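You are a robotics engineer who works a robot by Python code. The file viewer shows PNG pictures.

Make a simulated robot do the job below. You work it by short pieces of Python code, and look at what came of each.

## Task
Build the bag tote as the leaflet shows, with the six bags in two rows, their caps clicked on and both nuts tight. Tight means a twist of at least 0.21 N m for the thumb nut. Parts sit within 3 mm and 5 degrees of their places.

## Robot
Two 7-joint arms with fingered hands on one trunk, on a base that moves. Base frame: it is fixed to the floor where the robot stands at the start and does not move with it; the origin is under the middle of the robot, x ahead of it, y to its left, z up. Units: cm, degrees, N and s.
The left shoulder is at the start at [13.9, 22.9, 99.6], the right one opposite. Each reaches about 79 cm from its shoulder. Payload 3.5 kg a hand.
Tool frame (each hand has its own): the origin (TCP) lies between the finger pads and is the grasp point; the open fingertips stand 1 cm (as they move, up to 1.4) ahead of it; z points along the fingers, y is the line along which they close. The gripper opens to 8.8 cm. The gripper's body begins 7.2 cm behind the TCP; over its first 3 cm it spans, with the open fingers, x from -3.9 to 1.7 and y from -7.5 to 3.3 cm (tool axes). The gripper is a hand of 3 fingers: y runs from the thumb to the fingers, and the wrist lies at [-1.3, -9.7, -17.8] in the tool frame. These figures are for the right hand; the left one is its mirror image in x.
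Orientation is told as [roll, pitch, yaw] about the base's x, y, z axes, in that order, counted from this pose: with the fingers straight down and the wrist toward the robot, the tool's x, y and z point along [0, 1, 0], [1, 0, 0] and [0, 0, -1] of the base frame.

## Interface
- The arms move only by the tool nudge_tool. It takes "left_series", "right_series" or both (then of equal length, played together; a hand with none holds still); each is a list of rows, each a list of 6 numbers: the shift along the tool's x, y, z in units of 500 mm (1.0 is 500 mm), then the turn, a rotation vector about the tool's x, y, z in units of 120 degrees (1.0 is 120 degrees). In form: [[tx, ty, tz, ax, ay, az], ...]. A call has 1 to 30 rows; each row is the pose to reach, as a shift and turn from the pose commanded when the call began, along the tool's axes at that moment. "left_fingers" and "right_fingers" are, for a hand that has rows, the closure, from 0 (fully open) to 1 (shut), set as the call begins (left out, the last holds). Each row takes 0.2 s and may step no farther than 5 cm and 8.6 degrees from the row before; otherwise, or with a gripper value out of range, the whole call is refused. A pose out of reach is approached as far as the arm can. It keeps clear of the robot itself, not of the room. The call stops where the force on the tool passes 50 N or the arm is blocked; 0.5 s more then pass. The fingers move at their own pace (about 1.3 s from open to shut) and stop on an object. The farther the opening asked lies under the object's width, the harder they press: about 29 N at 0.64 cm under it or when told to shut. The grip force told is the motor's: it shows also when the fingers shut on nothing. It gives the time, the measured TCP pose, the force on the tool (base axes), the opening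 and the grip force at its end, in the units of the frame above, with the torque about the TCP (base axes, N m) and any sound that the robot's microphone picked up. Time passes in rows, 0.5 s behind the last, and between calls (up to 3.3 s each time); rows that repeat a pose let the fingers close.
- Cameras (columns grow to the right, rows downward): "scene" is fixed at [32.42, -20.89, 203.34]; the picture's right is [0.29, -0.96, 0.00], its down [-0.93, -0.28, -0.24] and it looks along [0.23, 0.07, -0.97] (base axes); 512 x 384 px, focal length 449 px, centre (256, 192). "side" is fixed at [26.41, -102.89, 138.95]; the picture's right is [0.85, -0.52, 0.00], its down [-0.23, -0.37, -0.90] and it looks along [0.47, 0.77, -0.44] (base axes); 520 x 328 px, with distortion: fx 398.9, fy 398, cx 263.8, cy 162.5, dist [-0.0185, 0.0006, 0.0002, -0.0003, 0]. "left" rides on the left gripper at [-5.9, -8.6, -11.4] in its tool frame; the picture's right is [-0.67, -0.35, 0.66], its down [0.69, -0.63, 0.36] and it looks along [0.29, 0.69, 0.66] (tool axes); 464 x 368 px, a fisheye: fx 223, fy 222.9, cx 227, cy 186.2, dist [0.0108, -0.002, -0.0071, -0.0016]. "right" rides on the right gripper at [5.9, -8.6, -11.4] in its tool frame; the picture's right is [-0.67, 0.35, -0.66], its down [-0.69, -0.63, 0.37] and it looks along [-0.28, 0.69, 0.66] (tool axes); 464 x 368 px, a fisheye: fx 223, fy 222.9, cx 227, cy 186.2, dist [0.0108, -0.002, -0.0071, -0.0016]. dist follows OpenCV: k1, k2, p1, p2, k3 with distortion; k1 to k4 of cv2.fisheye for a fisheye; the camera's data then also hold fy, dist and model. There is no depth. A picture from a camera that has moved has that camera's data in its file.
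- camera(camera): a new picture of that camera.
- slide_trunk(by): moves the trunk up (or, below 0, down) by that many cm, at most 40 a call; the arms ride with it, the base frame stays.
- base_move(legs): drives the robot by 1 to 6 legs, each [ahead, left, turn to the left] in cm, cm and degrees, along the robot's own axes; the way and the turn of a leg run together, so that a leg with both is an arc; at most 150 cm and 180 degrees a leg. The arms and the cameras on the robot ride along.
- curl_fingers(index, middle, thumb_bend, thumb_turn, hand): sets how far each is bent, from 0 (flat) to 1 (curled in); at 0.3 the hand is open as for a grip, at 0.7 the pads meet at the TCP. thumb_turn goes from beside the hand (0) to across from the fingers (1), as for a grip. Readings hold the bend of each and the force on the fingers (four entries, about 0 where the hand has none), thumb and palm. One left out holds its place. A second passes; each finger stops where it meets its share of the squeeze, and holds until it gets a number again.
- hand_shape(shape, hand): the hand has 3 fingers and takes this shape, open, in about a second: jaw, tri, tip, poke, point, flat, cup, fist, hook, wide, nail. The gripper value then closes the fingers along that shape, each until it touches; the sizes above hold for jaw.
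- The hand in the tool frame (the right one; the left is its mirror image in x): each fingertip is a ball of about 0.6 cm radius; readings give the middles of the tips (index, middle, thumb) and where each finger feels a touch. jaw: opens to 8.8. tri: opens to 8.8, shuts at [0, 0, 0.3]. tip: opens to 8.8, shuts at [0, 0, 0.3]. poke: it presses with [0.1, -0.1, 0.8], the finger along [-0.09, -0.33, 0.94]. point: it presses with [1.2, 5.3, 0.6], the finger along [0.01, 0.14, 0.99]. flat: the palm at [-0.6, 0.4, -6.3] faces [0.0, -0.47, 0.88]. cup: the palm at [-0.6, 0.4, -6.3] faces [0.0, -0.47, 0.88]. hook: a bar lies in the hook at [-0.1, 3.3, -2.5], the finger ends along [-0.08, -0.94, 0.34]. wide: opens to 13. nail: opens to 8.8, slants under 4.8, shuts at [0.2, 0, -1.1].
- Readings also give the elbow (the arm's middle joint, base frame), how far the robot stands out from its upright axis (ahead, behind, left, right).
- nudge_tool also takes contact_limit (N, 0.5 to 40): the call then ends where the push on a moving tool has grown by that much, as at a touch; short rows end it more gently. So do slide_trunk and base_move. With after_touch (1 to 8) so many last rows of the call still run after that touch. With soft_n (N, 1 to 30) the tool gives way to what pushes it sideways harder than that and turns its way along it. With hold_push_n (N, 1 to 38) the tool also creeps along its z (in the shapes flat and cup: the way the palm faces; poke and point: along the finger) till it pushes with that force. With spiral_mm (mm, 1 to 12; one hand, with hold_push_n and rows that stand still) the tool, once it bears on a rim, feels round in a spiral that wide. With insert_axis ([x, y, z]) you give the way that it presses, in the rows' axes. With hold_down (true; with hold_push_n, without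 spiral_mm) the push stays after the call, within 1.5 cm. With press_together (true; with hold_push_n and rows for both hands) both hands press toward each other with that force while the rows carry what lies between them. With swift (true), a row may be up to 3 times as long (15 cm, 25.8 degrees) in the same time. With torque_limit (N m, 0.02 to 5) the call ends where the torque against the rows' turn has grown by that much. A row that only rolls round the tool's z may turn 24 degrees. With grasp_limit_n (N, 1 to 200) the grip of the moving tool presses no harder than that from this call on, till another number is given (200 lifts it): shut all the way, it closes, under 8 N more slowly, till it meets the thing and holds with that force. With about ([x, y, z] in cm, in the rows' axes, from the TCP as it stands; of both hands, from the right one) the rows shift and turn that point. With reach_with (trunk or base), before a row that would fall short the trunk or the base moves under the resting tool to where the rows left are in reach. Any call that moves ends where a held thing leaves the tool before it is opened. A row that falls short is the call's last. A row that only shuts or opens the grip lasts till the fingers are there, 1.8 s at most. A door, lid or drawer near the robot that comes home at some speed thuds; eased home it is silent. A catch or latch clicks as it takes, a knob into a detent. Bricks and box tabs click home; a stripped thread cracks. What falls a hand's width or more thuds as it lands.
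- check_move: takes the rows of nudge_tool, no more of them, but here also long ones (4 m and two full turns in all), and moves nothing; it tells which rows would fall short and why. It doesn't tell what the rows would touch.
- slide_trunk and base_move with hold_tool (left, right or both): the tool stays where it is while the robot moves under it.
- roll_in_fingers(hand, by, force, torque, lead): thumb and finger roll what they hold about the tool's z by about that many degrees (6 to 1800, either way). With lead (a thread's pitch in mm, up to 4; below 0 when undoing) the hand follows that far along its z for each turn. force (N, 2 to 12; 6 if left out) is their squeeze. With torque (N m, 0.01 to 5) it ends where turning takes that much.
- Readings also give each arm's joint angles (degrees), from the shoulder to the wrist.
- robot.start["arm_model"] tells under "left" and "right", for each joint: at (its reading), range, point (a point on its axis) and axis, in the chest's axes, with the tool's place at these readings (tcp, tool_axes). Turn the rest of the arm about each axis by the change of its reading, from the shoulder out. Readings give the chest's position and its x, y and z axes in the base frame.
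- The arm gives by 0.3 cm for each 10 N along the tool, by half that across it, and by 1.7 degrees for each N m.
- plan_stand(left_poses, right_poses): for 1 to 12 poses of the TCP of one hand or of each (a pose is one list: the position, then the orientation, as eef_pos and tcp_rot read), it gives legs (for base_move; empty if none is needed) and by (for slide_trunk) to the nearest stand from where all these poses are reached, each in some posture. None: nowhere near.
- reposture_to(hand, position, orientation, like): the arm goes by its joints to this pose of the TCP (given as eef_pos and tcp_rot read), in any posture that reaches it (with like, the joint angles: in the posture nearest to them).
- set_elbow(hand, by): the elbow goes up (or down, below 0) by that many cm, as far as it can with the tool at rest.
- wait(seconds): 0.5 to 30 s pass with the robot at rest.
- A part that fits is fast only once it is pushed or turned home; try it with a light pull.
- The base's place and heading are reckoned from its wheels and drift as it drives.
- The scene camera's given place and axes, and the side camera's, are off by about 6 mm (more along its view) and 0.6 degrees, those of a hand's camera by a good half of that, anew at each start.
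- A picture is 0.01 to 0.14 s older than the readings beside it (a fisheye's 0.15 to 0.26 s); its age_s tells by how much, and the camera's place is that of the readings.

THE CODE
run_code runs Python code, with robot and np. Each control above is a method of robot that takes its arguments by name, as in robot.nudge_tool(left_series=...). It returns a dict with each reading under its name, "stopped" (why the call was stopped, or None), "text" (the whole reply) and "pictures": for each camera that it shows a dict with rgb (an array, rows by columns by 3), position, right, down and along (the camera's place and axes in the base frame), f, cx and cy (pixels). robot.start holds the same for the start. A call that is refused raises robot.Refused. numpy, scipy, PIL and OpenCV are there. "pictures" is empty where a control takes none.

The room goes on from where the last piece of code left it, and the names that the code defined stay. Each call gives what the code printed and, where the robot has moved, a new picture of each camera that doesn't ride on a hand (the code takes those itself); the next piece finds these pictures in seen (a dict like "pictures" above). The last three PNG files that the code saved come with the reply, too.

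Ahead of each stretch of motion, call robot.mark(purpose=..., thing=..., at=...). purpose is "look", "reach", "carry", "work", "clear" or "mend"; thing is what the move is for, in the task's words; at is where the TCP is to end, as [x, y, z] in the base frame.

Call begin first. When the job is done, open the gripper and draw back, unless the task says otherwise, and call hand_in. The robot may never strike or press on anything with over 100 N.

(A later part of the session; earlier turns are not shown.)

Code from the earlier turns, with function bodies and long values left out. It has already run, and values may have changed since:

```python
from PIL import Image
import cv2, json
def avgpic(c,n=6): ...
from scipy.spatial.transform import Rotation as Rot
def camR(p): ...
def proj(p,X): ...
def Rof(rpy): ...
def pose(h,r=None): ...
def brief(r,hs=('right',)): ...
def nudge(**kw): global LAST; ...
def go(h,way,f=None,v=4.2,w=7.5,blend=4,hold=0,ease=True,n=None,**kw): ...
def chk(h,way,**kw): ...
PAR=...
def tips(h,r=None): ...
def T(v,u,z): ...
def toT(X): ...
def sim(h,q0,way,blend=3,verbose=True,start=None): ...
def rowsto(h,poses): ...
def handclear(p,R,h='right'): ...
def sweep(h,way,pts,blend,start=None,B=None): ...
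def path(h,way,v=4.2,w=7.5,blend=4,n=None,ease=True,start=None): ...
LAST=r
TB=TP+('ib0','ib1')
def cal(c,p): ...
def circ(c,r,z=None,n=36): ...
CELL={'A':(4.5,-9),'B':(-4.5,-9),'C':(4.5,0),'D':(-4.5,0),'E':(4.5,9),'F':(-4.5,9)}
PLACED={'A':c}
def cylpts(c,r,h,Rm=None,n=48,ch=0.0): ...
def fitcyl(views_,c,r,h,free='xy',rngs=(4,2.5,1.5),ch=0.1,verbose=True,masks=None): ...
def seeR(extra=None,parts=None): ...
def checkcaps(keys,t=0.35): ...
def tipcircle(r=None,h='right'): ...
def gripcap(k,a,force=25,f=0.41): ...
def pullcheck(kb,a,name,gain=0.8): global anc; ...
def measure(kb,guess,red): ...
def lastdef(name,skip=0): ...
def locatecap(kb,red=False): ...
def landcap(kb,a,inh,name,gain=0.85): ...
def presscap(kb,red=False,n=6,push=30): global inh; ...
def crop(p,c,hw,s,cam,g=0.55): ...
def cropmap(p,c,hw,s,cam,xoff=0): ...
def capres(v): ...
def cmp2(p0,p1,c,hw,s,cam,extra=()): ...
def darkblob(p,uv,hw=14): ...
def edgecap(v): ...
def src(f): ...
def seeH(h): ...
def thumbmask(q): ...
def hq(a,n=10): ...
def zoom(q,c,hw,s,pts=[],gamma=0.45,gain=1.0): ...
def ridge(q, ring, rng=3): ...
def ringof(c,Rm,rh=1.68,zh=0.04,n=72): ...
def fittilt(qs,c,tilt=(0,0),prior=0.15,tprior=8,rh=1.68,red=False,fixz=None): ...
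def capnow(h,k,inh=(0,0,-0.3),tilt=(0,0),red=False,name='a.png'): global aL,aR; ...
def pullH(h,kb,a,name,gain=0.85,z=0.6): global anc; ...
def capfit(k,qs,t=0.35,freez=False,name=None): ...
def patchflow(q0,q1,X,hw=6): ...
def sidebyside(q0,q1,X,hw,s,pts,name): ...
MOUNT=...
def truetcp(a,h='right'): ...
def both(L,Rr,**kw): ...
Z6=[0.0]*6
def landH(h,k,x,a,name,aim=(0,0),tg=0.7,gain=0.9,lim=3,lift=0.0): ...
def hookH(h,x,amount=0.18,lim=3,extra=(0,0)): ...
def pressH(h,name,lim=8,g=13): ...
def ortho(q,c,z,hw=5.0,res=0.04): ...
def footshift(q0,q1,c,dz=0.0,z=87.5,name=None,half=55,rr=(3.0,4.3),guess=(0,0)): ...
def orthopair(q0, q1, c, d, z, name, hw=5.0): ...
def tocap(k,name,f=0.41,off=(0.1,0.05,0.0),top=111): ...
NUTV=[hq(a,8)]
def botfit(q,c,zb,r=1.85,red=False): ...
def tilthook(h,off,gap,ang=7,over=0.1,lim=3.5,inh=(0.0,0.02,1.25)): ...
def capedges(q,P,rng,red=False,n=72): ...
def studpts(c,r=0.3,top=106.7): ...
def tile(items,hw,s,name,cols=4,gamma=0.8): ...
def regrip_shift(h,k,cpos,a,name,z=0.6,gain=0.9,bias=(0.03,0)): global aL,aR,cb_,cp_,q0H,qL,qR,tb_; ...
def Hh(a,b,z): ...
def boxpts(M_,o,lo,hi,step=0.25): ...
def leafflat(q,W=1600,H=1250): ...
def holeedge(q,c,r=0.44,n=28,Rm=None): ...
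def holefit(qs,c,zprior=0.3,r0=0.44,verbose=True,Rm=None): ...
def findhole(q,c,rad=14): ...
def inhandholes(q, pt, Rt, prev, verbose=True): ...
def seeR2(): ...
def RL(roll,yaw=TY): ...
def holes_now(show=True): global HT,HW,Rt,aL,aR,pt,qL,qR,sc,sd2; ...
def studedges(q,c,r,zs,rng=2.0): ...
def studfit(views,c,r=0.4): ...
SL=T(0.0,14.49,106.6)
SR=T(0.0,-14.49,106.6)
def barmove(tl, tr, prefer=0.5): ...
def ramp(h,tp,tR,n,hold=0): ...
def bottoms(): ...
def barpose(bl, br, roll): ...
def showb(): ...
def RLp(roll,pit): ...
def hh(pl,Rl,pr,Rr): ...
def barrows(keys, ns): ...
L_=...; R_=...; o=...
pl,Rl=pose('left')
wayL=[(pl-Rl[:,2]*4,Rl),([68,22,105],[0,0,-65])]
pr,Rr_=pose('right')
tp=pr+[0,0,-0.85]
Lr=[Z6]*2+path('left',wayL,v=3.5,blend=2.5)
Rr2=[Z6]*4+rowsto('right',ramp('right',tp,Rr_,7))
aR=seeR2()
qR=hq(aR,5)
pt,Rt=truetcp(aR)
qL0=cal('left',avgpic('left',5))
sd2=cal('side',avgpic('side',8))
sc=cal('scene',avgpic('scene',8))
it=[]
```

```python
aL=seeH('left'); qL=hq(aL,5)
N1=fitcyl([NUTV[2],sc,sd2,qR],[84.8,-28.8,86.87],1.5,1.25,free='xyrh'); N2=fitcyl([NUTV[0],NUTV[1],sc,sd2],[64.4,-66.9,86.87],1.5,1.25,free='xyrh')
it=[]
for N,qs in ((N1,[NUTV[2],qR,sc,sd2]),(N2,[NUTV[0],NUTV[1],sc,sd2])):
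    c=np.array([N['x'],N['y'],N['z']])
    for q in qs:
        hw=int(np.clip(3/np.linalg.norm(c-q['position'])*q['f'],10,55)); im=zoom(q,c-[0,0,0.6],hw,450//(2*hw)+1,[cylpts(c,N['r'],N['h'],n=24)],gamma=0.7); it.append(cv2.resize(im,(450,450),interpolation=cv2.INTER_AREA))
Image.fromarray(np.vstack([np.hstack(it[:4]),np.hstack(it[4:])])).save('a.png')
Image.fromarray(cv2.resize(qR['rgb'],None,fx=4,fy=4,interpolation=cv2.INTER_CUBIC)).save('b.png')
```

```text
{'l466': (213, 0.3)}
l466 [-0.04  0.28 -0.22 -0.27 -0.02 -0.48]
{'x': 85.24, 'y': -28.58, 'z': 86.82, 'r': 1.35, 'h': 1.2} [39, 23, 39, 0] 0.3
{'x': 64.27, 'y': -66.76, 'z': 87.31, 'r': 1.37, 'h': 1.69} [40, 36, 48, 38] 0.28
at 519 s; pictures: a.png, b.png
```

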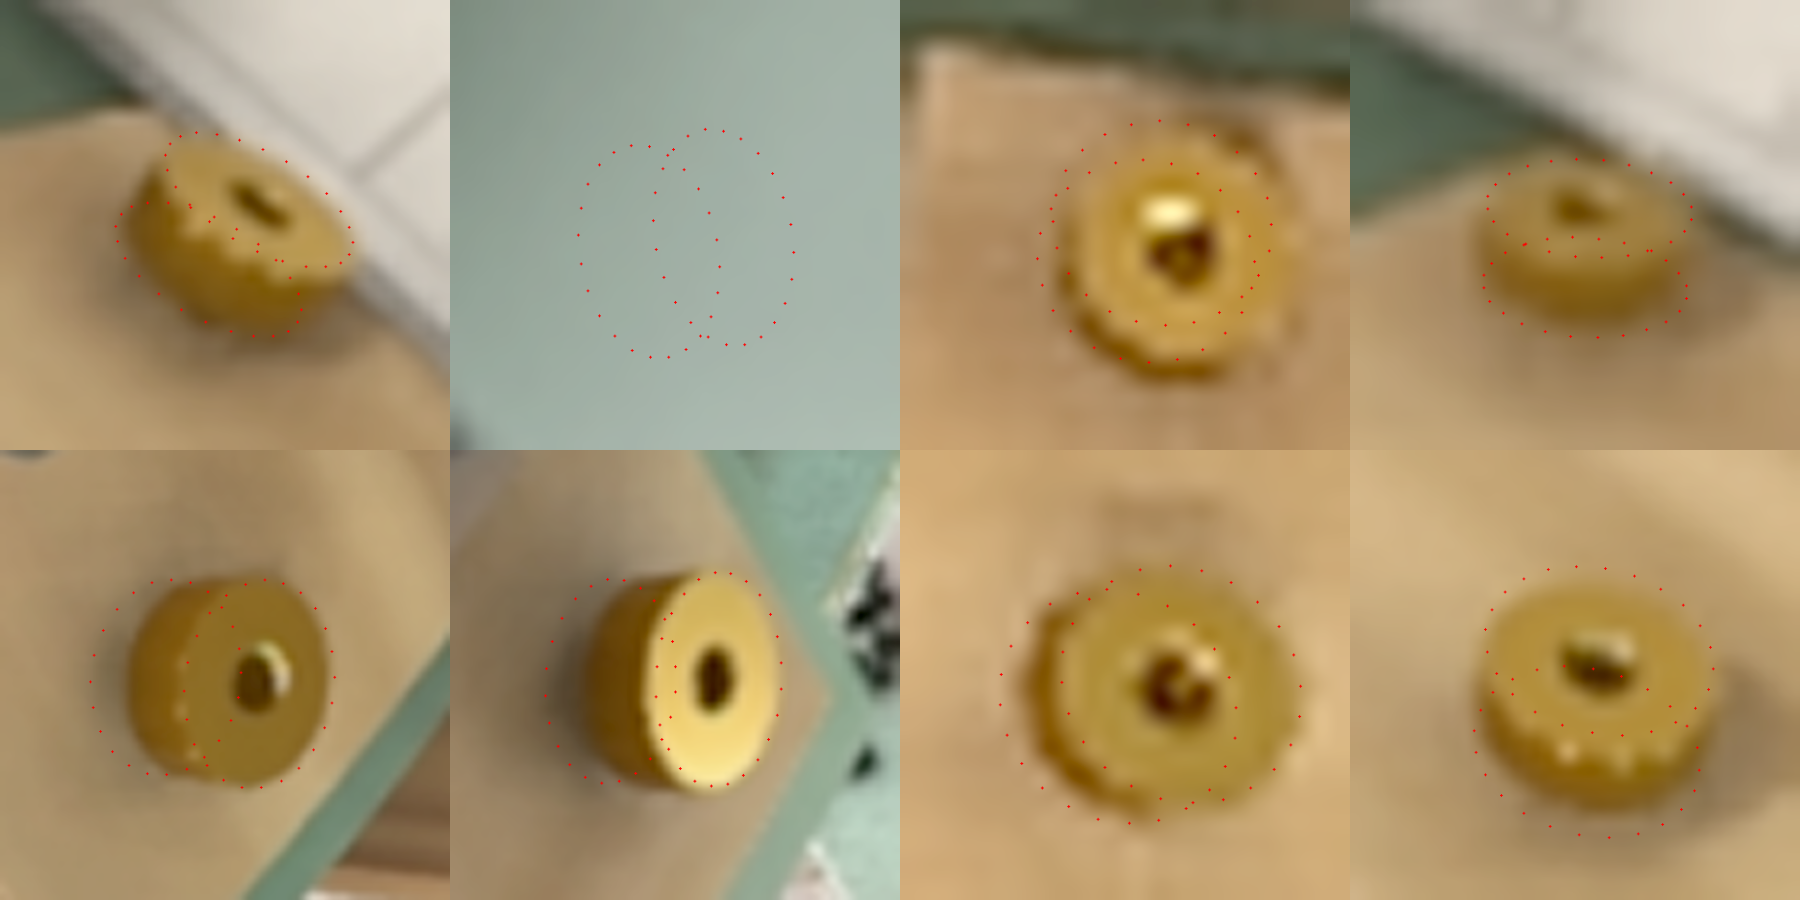

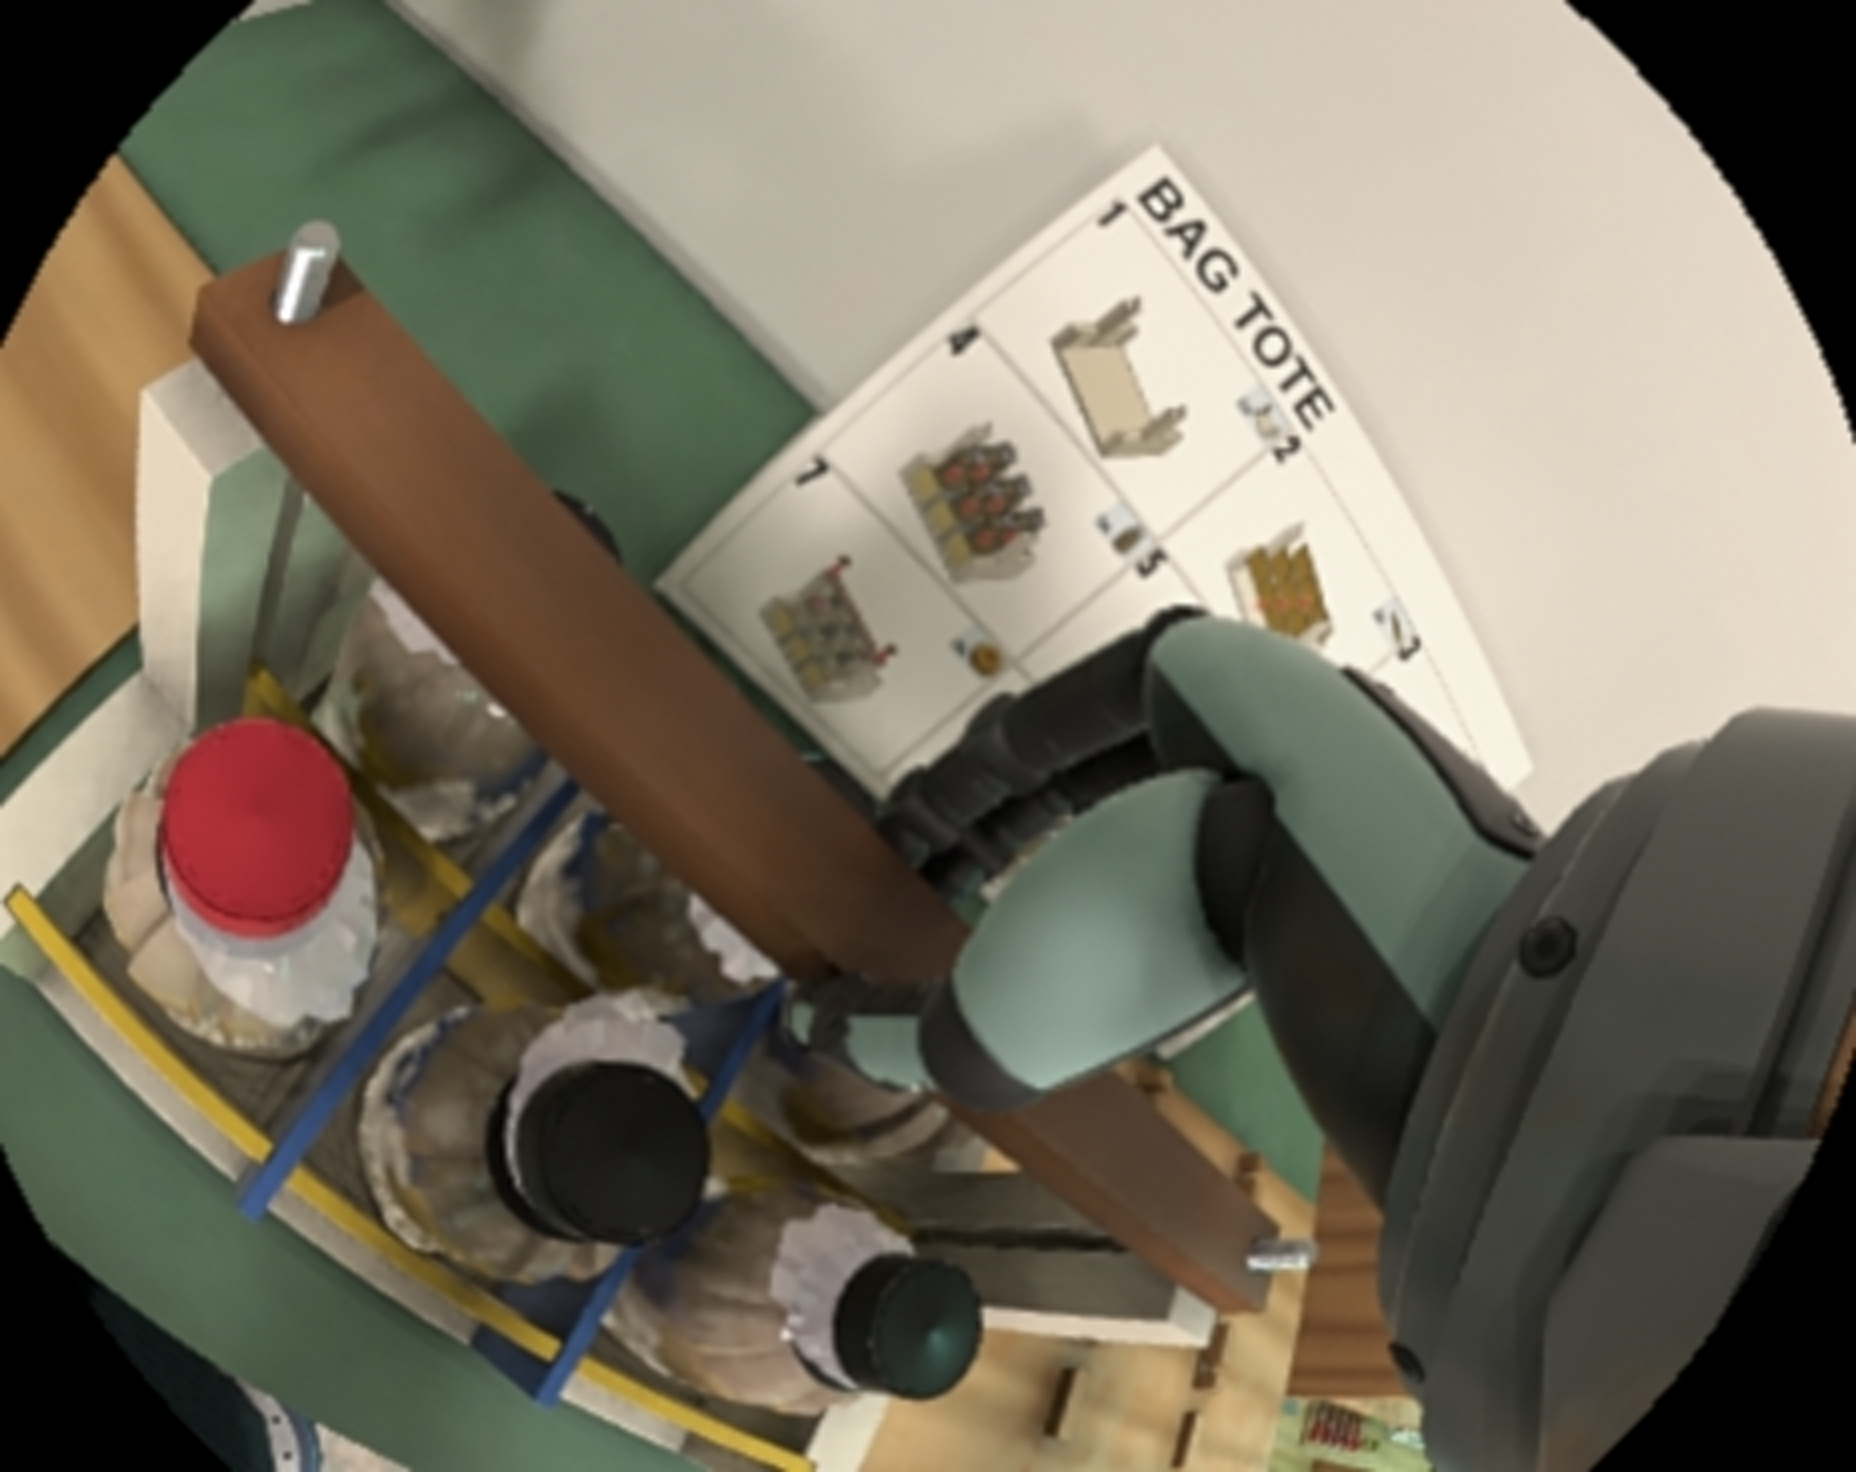

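```python
def ysat(q):
    a=q['rgb'].astype(float); s=(a[...,1]-a[...,2])/(a[...,1]+8); qq=dict(q); qq['rgb']=np.repeat(np.clip(s*300,0,255)[...,None],3,2).astype(np.uint8); return qq
N2=fitcyl([ysat(q) for q in (NUTV[0],NUTV[1],sc,sd2)],[64.3,-66.8,87.2],1.35,1.1,free='xyzrh',ch=0.05)
N1=fitcyl([ysat(q) for q in (NUTV[2],sc,sd2)],[85.2,-28.7,N2['z']],N2['r'],N2['h'],free='xyz',ch=0.05)
it=[]
for N,qs in ((N1,[NUTV[2],ysat(NUTV[2]),sc,sd2]),(N2,[NUTV[0],NUTV[1],ysat(NUTV[1]),sd2])):
    c=np.array([N['x'],N['y'],N['z']])
    for q in qs:
        hw=int(np.clip(2.6/np.linalg.norm(c-q['position'])*q['f'],10,55)); im=zoom(q,c-[0,0,0.6],hw,450//(2*hw)+1,[cylpts(c,N['r'],N['h'],n=24),circ(np.r_[c[:2],85.62],0.7)[::3]],gamma=0.7); it.append(cv2.resize(im,(450,450),interpolation=cv2.INTER_AREA))
Image.fromarray(np.vstack([np.hstack(it[:4]),np.hstack(it[4:])])).save('a.png')
print({k:round(v,2) for k,v in PAR.items() if k.startswith('tray') or k.startswith('leaf')})
```

```text
{'x': 64.3, 'y': -66.76, 'z': 87.21, 'r': 1.37, 'h': 0.95} [48, 37, 48, 48] 0.25
{'x': 84.87, 'y': -28.88, 'z': 86.94, 'r': 1.37, 'h': 0.95} [48, 42, 47] 0.29
{}
at 519 s; pictures: a.png
```

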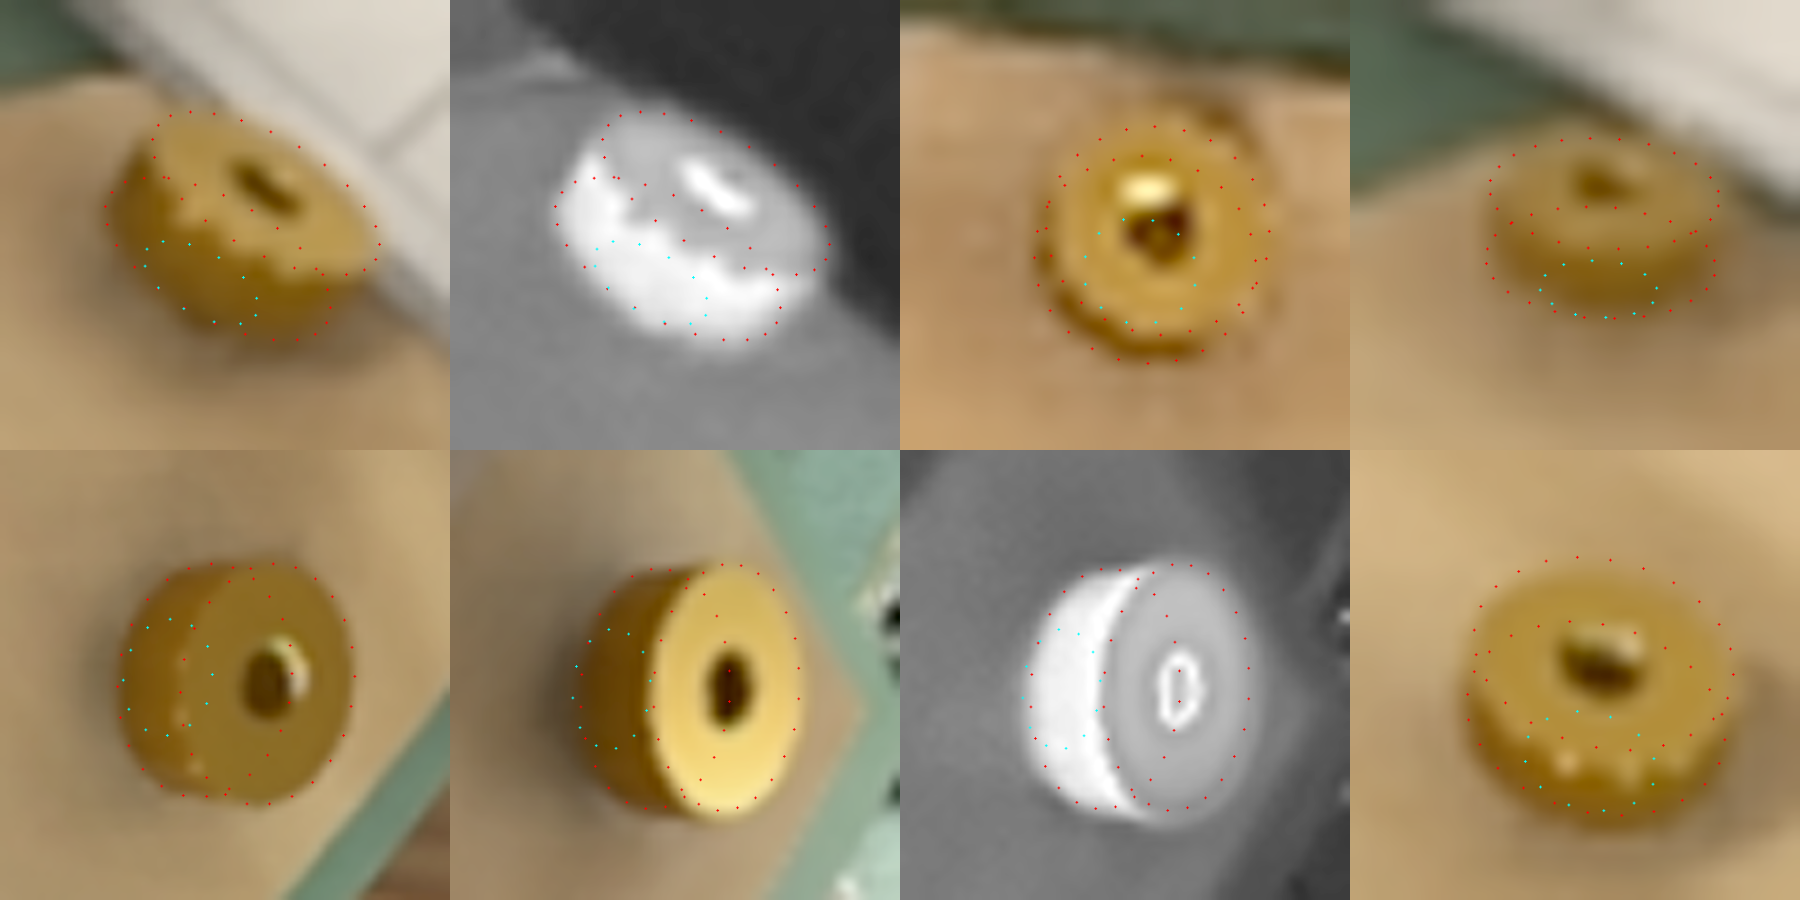

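```python
print({k:round(float(v),2) for k,v in PAR.items() if not (k[0] in 'rls' and any(ch.isdigit() for ch in k[1:4]) and '_' in k)})
```

```text
{'tx': 67.06, 'ty': -8.3, 'tyaw': 3.69, 'z0': 85.05, 'zf': 86.13, 'zl': 92.71, 'zp': 103.75, 'Li': 13.19, 'Lo': 15.52, 'Wd': 10.66, 'wp': 2.38, 'g': 9.0, 'rx': 73.95, 'ry': -48.0, 'ryaw': 7.1, 'rz': 85.62, 'rW': 16.08, 'rL': 21.02, 'yL': 13.7, 'yt': 0.29, 'yz': 92.62, 'bL': 10.57, 'bz': 92.62, 'y3x': 87.44, 'y3y': -46.33, 'y3a': 7.11, 'y2x': 83.96, 'y2y': -46.78, 'y2a': 7.1, 'y1x': 80.49, 'y1y': -47.2, 'y1a': 7.07, 'b2x': 77.0, 'b2y': -47.61, 'b2a': 7.04, 'b1x': 73.58, 'b1y': -48.3, 'b1a': 7.03, 'hx': 68.45, 'hy': -48.59, 'ha': 6.7, 'hz': 88.07, 'hL': 15.75, 'hw': 1.34, 'l0x': 85.69, 'l0y': 0.23, 'l0z': 85.08, 'l1x': 90.84, 'l1y': -41.58, 'l1z': 85.22, 'l2x': 105.7, 'l2y': -39.67, 'l2z': 111.31, 'l3x': 100.48, 'l3y': 1.98, 'l3z': 111.36, 'scene0': 0.26, 'scene1': -0.34, 'scene2': 0.45, 'scene3': 0.16, 'scene4': 0.19, 'scene5': 0.87, 'side0': -0.49, 'side1': 0.03, 'side2': -0.2, 'side3': -0.17, 'side4': 0.15, 'side5': 0.09, 'left0': -0.11, 'left1': 0.03, 'left2': -0.04, 'left3': -0.1, 'left4': 0.16, 'left5': 0.45, 'right0': 0.15, 'right1': -0.41, 'right2': -0.21, 'right3': -0.26, 'right4': -0.26, 'right5': 0.23, 'dx': -0.43, 'dy': 0.16, 'da': -0.19, 'yH': 6.58, 'ys': 4.5, 'ysw': 0.35, 'ysd': 3.15, 'bH': 6.7, 'i0v': 0.12, 'i0u': -0.01, 'i0z': 0.0, 'j0v': 0.0, 'j0u': -0.03, 'j0z': 0.04, 'i1v': 0.08, 'i1u': -0.03, 'i1z': 0.0, 'j1v': 0.0, 'j1u': 0.01, 'j1z': 0.05, 'i2v': 0.05, 'i2u': -0.0, 'i2z': 0.0, 'j2v': 0.0, 'j2u': 0.0, 'j2z': 0.0, 'Hx': 66.86, 'Hy': -3.78, 'Hz': 95.25, 'Hr': 0.69, 'Hp': 0.58, 'Ha': 93.91, 'scM_0': 0.0, 'scM_1': 0.0, 'scM_2': 0.0, 'scM_3': 0.0, 'scM_4': 0.0, 'scM_5': 0.0, 'scN_0': 0.0, 'scN_1': 0.0, 'scN_2':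 0.0, 'scN_3': 0.0, 'scN_4': 0.0, 'scN_5': 0.0}
at 519 s; pictures: none, as the robot has not moved
```

```python
pr,Rr_=pose('right'); YN=35
way=[(np.r_[pr[:2],109.5],Rr_),([80,-24,109],[0,0,YN]),([84.6,-29.1,99],[0,0,YN]),([84.8,-28.9,91],[0,0,YN])]
sim('right',LAST['right_joint angles'],way,blend=3); chk('right',way,blend=3)
sweep('right',way,tips('right')+[0,0,-0.7],3)
print(handclear(np.array([84.87,-28.88,86.8]),Rof([0,0,YN])))
```

```text
[ 85.  49. -59.  67. 101. -68.  17.] elbow [ 51.99 -48.93 107.1 ] min clear [23.  14.6 13.7 13.7] margin 42
right check: every row is in reach
right fingertips at the last pose, as now bent (base frame): [[85.7, -27.6, 90.5], [86.5, -28.6, 90.6], [83.2, -29.8, 90.6]]
held clearance [12.4 12.6 12.3 11.6 10.9 10.1  9.   8.   7.1  6.4  6.1  6.   6.4  7.1  7.7  8.4  9.   9.5 10.  10.6 11.  10.4 10.   9.6  9.2  8.7  8.3  8.2  8.1  8.1] {'knuckle': 11.0, 'palm': 9.6, 'flange': 9.8, 'wrist': 10.0, 'cam': 4.3}
{'knuckle': 15.0, 'palm': 11.6, 'flange': 9.8, 'wrist': 9.1, 'cam': 4.3}
at 519 s; pictures: scene, side
```

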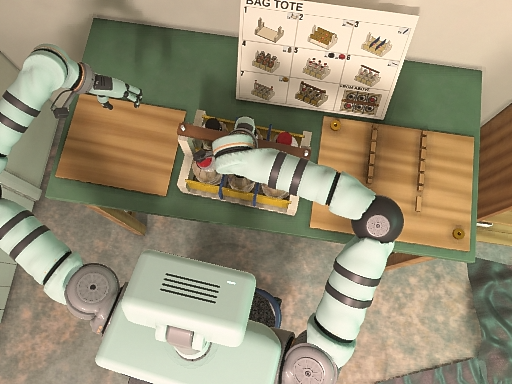

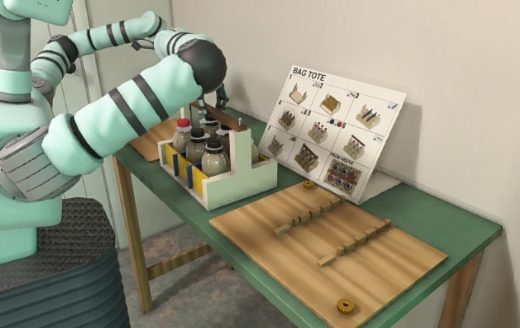

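```python
robot.mark(purpose='reach',thing='thumb nut',at=[84.8,-28.9,91])
rows=[Z6]*2+path('right',way,blend=3)
r=nudge(right_series=rows,right_fingers=0.4)
r=robot.hand_shape(shape='tip',hand='right'); LAST=r; brief(r,['right']); print(r['right_fingertips'],r['right_bend'])
aR=seeR(parts=TB+('leaf','tray')); qR=hq(aR,5); pt,Rt=truetcp(aR); print('true',pt,pt-pose('right')[0])
Image.fromarray(cv2.resize(qR['rgb'],None,fx=3,fy=3,interpolation=cv2.INTER_CUBIC)).save('b.png')
```

```text
t=523.7 stopped=None
 right: pos [84.8, -28.98, 90.83] rot [0.3, 0.1, 35.1] F [-0.6, 0.3, 0.0] T [0.01, 0.02, 0.0] w 5.32 grip 0.1 ff [0.1, 0.0, 0.1, 0.0, 0.1, 0.1] q [84.2, 49.2, -57.7, 67.3, 100.8, -68.2, 17.4]
  >> right joints allow a turn about the tool's z of: [110.0, -40.0]
t=524.6 stopped=None
 right: pos [84.8, -28.98, 90.87] rot [0.3, 0.1, 35.1] F [-0.3, 0.0, 0.3] T [0.01, 0.0, -0.02] w 7.94 grip 0.1 ff [0.0, 0.0, 0.1, 0.1, 0.0, 0.0] q [84.2, 49.2, -57.7, 67.3, 100.9, -68.3, 17.4]
[[0.16, 4.75, 0.33], [-0.78, -0.29, -3.83], [0.0, -5.0, 0.1]] [0.31, 0.92, 0.35, 0.98]
{'r467': (120, 0.18)}
r467 [-0.13  0.05  0.11  0.08  0.12 -0.03]
true [ 84.84 -28.9   90.77] [ 0.04  0.08 -0.1 ]
at 526 s; pictures: scene, side, b.png
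```

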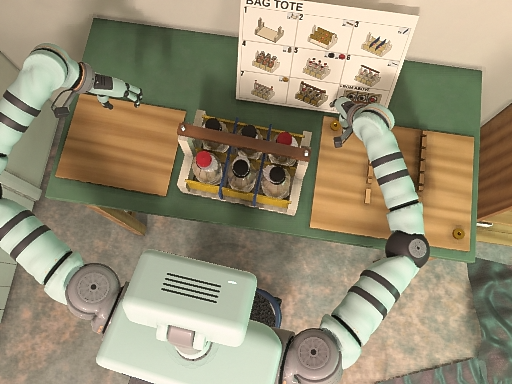

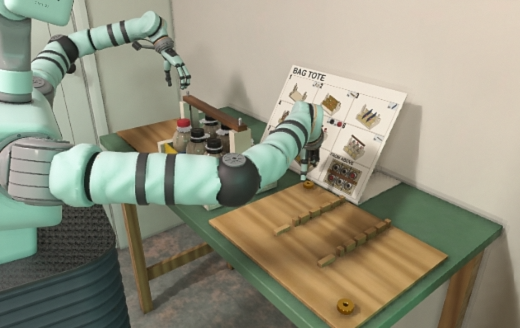

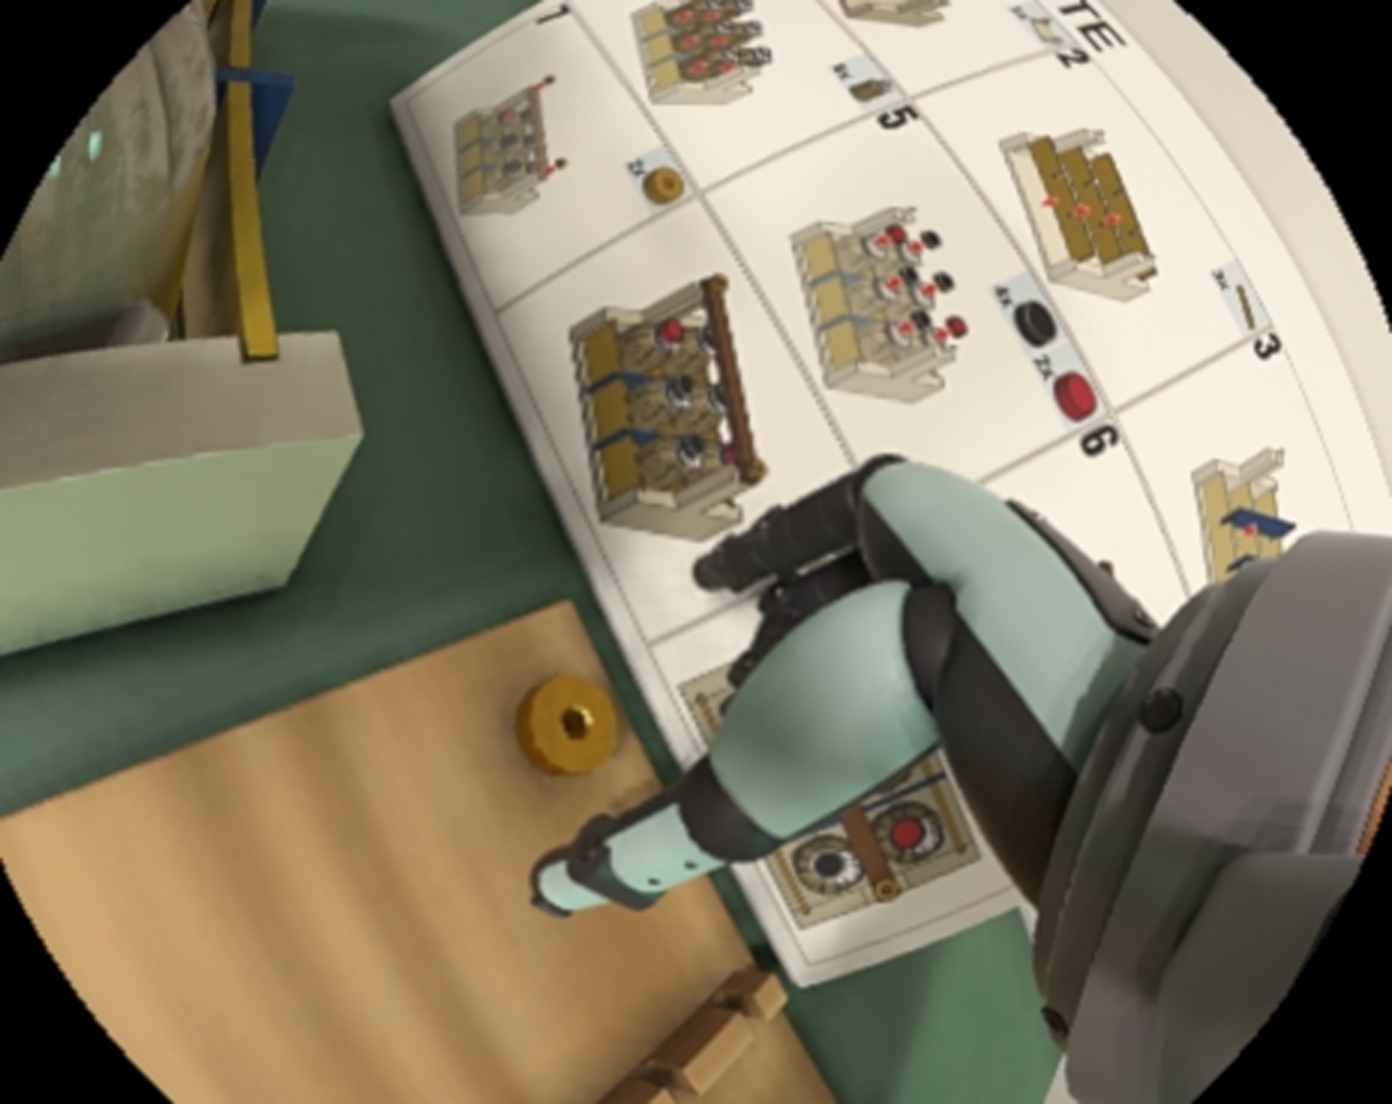

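```python
sc=cal('scene',avgpic('scene',10)); sd2=cal('side',avgpic('side',8)); scH=sc
N1=fitcyl([ysat(q) for q in (qR,NUTV[2],sc,sd2)],[84.87,-28.88,87.0],1.37,1.0,free='xyzrh',ch=0.05)
N1b=fitcyl([ysat(qR)],[N1['x'],N1['y'],N1['z']],N1['r'],N1['h'],free='xy',ch=0.05)
c=np.array([N1b['x'],N1b['y'],N1b['z']])
Image.fromarray(zoom(qR,c,30,14,[cylpts(c,N1b['r'],N1b['h'],n=24)],gamma=0.7)).save('a.png')
print(PLACED, CELL)
aL=seeH('left'); qL=hq(aL,5)
```

```text
{'x': 84.95, 'y': -28.91, 'z': 86.94, 'r': 1.4, 'h': 0.82} [45, 46, 48, 45] 0.35
{'x': 84.98, 'y': -28.92, 'z': 86.94, 'r': 1.4, 'h': 0.82} [46] 0.2
{'A': array([ 72.11, -16.84,  99.84]), 'B': array([ 63.17, -17.52,  99.84]), 'C': array([71.58, -8.03, 99.84]), 'D': array([62.48, -8.63, 99.84]), 'E': array([70.81,  0.97, 99.84]), 'F': array([62.03,  0.47, 99.84])} {'A': (4.5, -9), 'B': (-4.5, -9), 'C': (4.5, 0), 'D': (-4.5, 0), 'E': (4.5, 9), 'F': (-4.5, 9)}
{'l468': (212, 0.2)}
l468 [-0.03  0.32 -0.16 -0.06 -0.08  0.04]
at 532 s; pictures: a.png
```

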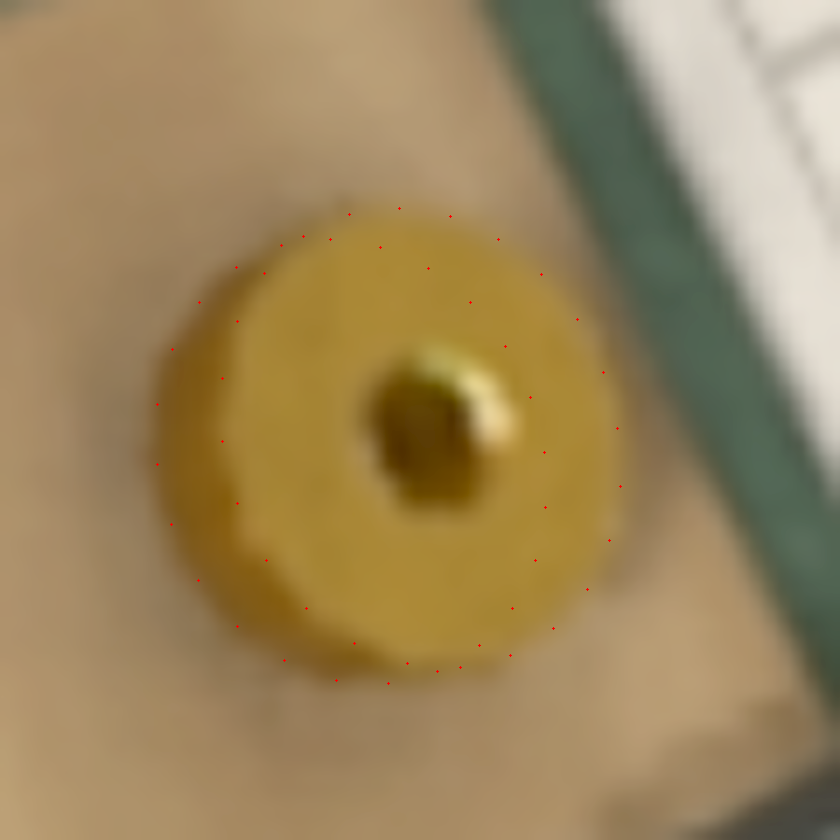

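```python
RN=Rof([0,0,YN]); NM=np.array([84.93,-28.92,86.55]); G=NM-RN@np.array([0.05,-0.15,0.3]); off=pt-pose('right')[0]
robot.mark(purpose='reach',thing='thumb nut',at=[float(x) for x in G])
r=go('right',[(G-off,RN)],f=0.48,v=1.6)
print(r['right_fingertips'])
aR=seeR(parts=TB+('leaf','tray')); qR=hq(aR,5); pt,Rt=truetcp(aR); print('true',pt,pt-pose('right')[0],'nut in tool',Rt.T@(NM-pt))
c=NM+[0,0,0.45]
sd2=cal('side',avgpic('side',8))
tile_=[cv2.resize(zoom(qR,c,50,8,[cylpts(c,1.38,0.95,n=24),pt+np.array(r['right_fingertips'])@Rt.T],gamma=0.7),(800,800)),cv2.resize(zoom(sd2,c,20,20,[cylpts(c,1.38,0.95,n=24),pt+np.array(r['right_fingertips'])@Rt.T],gamma=0.7),(800,800))]
Image.fromarray(np.hstack(tile_)).save('a.png')
```

```text
t=534.1 stopped=None
 right: pos [85.16, -28.86, 87.03] rot [-0.4, -0.1, 35.1] F [0.1, -0.2, 0.0] T [-0.02, -0.01, 0.01] w 4.51 grip 0.0 ff [0.0, 0.0, 0.1, 0.0, 0.0, 0.0] q [80.7, 47.2, -58.0, 65.9, 96.9, -63.7, 15.0]
  >> right joints allow a turn about the tool's z of: [110.0, -40.0]
[[0.06, 2.82, 0.33], [-0.69, -0.4, -3.9], [-0.07, -3.0, 0.34]]
{'r469': (34, 0.14)}
r469 [ 0.06 -0.1   0.05 -0.06 -0.03 -0.11]
true [ 85.14 -28.85  86.85] [-0.02  0.01 -0.18] nut in tool [ 0.07 -0.21  0.3 ]
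at 534 s; pictures: scene, side, a.png
```

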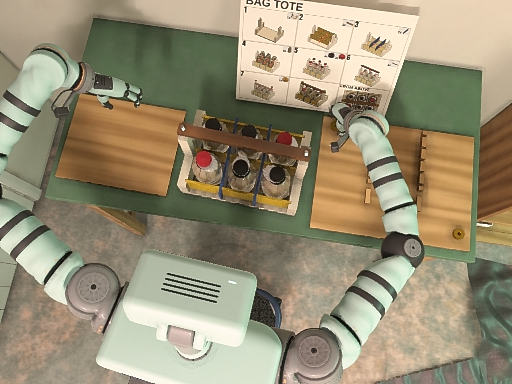

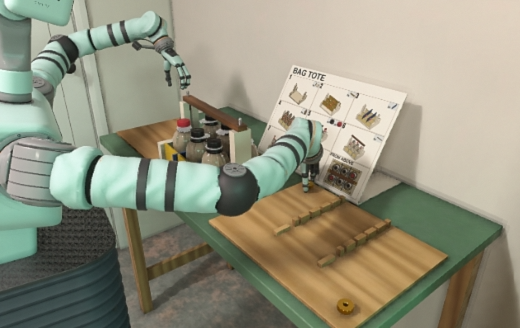

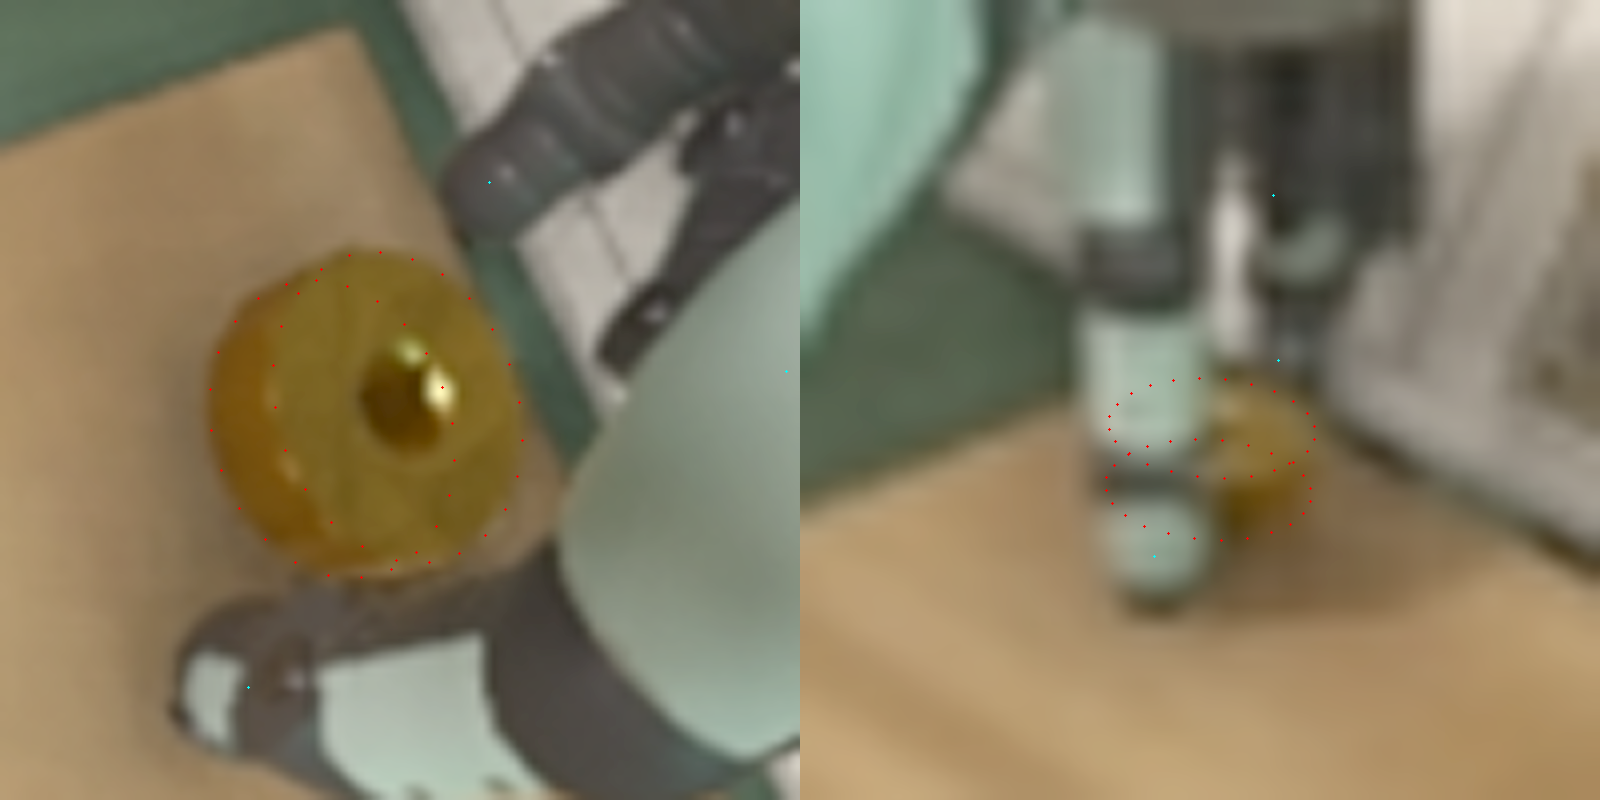

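```python
r=nudge(right_series=[Z6],right_fingers=1,grasp_limit_n=8)
print(r['right_fingertips'],r.get('right_touch'))
def toolview(n=5,h='right'):
    # the hand camera's picture with its place given in the tool frame (calibrated mount)
    a=avgpic(h,n); q=cal(h,a); R=camR(a)@MOUNT[h][1].T; p=np.array(a['position'])-R@MOUNT[h][0]
    o=dict(q); o['position']=R.T@(q['position']-p)
    for k in ('right','down','along'): o[k]=R.T@np.array(q[k])
    return o
qT=toolview()
def nutpts(v,r=1.38,h=0.95,n=48):
    Rm=Rot.from_rotvec([v[3],v[4],0]).as_matrix()@np.diag([1,-1,-1.]); return cylpts(np.array(v[:3])+Rm@[0,0,h/2],r,h,Rm=Rm,n=n,ch=0.04),Rm
P_,Rm=nutpts([0.0,-0.2,0.3,0,0],n=24)
Image.fromarray(zoom(qT,[0,0,0.3],45,10,[P_,np.array(r['right_fingertips'])],gamma=0.7)).save('a.png')
```

```text
t=535.8 stopped=None
 right: pos [85.16, -28.87, 87.04] rot [-0.4, -0.1, 35.1] F [0.3, -0.6, 0.1] T [-0.02, 0.01, 0.01] w 2.1 grip 8.2 ff [7.8, 0.0, 0.0, 0.0, 7.8, 0.0] q [80.7, 47.2, -58.0, 65.9, 96.9, -63.7, 15.0]
  >> right joints allow a turn about the tool's z of: [110.0, -40.0]
[[-0.01, 1.59, 0.32], [-0.71, -0.31, -4.38], [0.08, -1.75, 0.3]] [[0.08, 1.32, 0.31], None, [0.12, -1.44, 0.25]]
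at 536 s; pictures: scene, side, a.png
```

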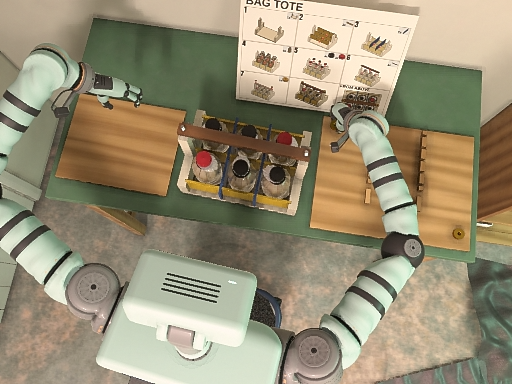

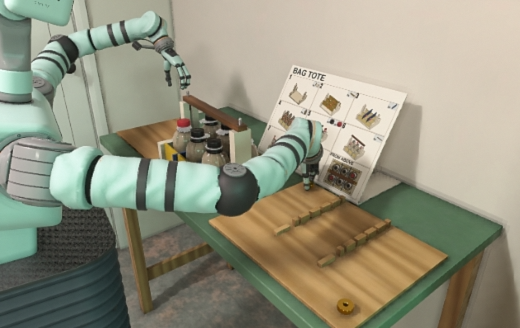

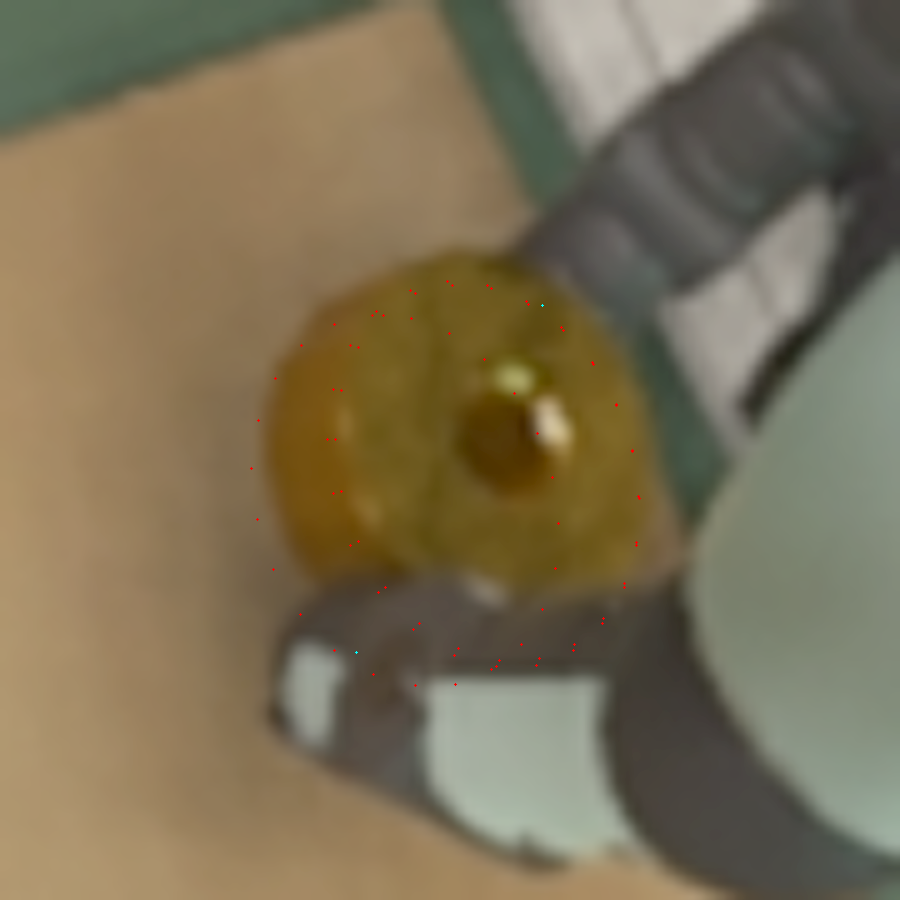

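```python
qT0=qT; pr,Rr_=pose('right'); RN=Rof([0,0,30]); NI=np.array([0.1,-0.05,0.3])
G=np.r_[SR[:2],106.72+1.0+0.93]-RN@NI
way=[(pr+[-0.3,0,8],Rr_),([80,-27.5,110.5],RN),(np.r_[G[:2],111],RN),(G,RN)]
sim('right',LAST['right_joint angles'],way,blend=3.5); sweep('right',way,pr+nutpts([0,0,0.3,0,0],h=1.9,n=12)[0]@Rr_.T,3.5)
robot.mark(purpose='carry',thing='thumb nut',at=[float(x) for x in G])
r=go('right',way,blend=3.5,v=3.8)
print(r['right_fingertips'],r.get('right_touch'))
def barmask(q):
    m=np.zeros(q['rgb'].shape[:2],np.uint8)
    for u in np.linspace(-15.5,15.5,60):
        X=T(0,u,104.5); d=X-q['position']
        if d@q['along']/np.linalg.norm(d)>0.2: a,b=proj(q,X)[0]; cv2.circle(m,(int(a),int(b)),int(1.6/np.linalg.norm(d)*223*1.1)+1,1,-1)
    return m>0
def nutmask(q):
    p,R=pose('right'); m=np.zeros(q['rgb'].shape[:2],np.uint8); X=p+R@NI; a,b=proj(q,X)[0]; cv2.circle(m,(int(a),int(b)),int(1.9/np.linalg.norm(X-q['position'])*223)+2,1,-1); return m>0
aR=seeR(extra=lambda q:barmask(q)|nutmask(q),parts=TB+('leaf','tray')); qR=hq(aR,5); pt,Rt=truetcp(aR); print('true',toT(pt),pt-pose('right')[0])
Image.fromarray(cv2.resize(qR['rgb'],None,fx=3,fy=3,interpolation=cv2.INTER_CUBIC)).save('b.png')
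sd2=cal('side',avgpic('side',8)); P_=pt+nutpts([*NI,0,0],n=24)[0]@Rt.T; S_=np.vstack([circ(np.r_[SR[:2],z],0.4)[::3] for z in (105.2,106.62)])
Image.fromarray(np.hstack([cv2.resize(zoom(qR,np.r_[SR[:2],107.5],50,9,[P_,S_],gamma=0.7),(900,900)),cv2.resize(zoom(sd2,np.r_[SR[:2],107.5],20,23,[P_,S_],gamma=0.7),(900,900))])).save('a.png')
```

```text
[106.  67. -60. 109. 114. -90.  66.] elbow [ 47.62 -53.45 118.8 ] min clear [22.7 14.  13.6 13.7] margin 35
held clearance [ 7.3  7.2  7.2  7.1  7.   7.   7.2  7.6  8.2  9.  10.  11.  10.6 10.3 10.1  9.8  9.2  8.4  7.5  6.2  5.   3.9  3.2  2.9  2.5  1.2] {'knuckle': 5.8, 'palm': 8.6, 'flange': 9.8, 'wrist': 9.4, 'cam': 4.3}
t=538.8 stopped=None
 right: pos [67.97, -22.86, 109.03] rot [0.2, 0.0, 30.2] F [0.4, -0.1, 0.0] T [0.0, 0.04, -0.03] w 2.09 grip 8.0 ff [7.7, 0.1, 0.0, 0.1, 7.7, 0.0] q [106.1, 67.2, -61.3, 108.9, 114.1, -88.5, 65.6]
  >> right joints allow a turn about the tool's z of: [110.0, -80.0]
[[-0.07, 1.59, 0.41], [-0.67, -0.14, -4.87], [0.08, -1.75, 0.3]] [[0.0, 1.28, 0.31], None, [0.12, -1.41, 0.28]]
{'r470': (317, 0.15)}
r470 [ 0.03 -0.01 -0.    0.04  0.15  0.16]
true [  0.01 -14.5  109.  ] [ 0.03  0.09 -0.03]
at 539 s; pictures: scene, side, b.png, a.png
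```

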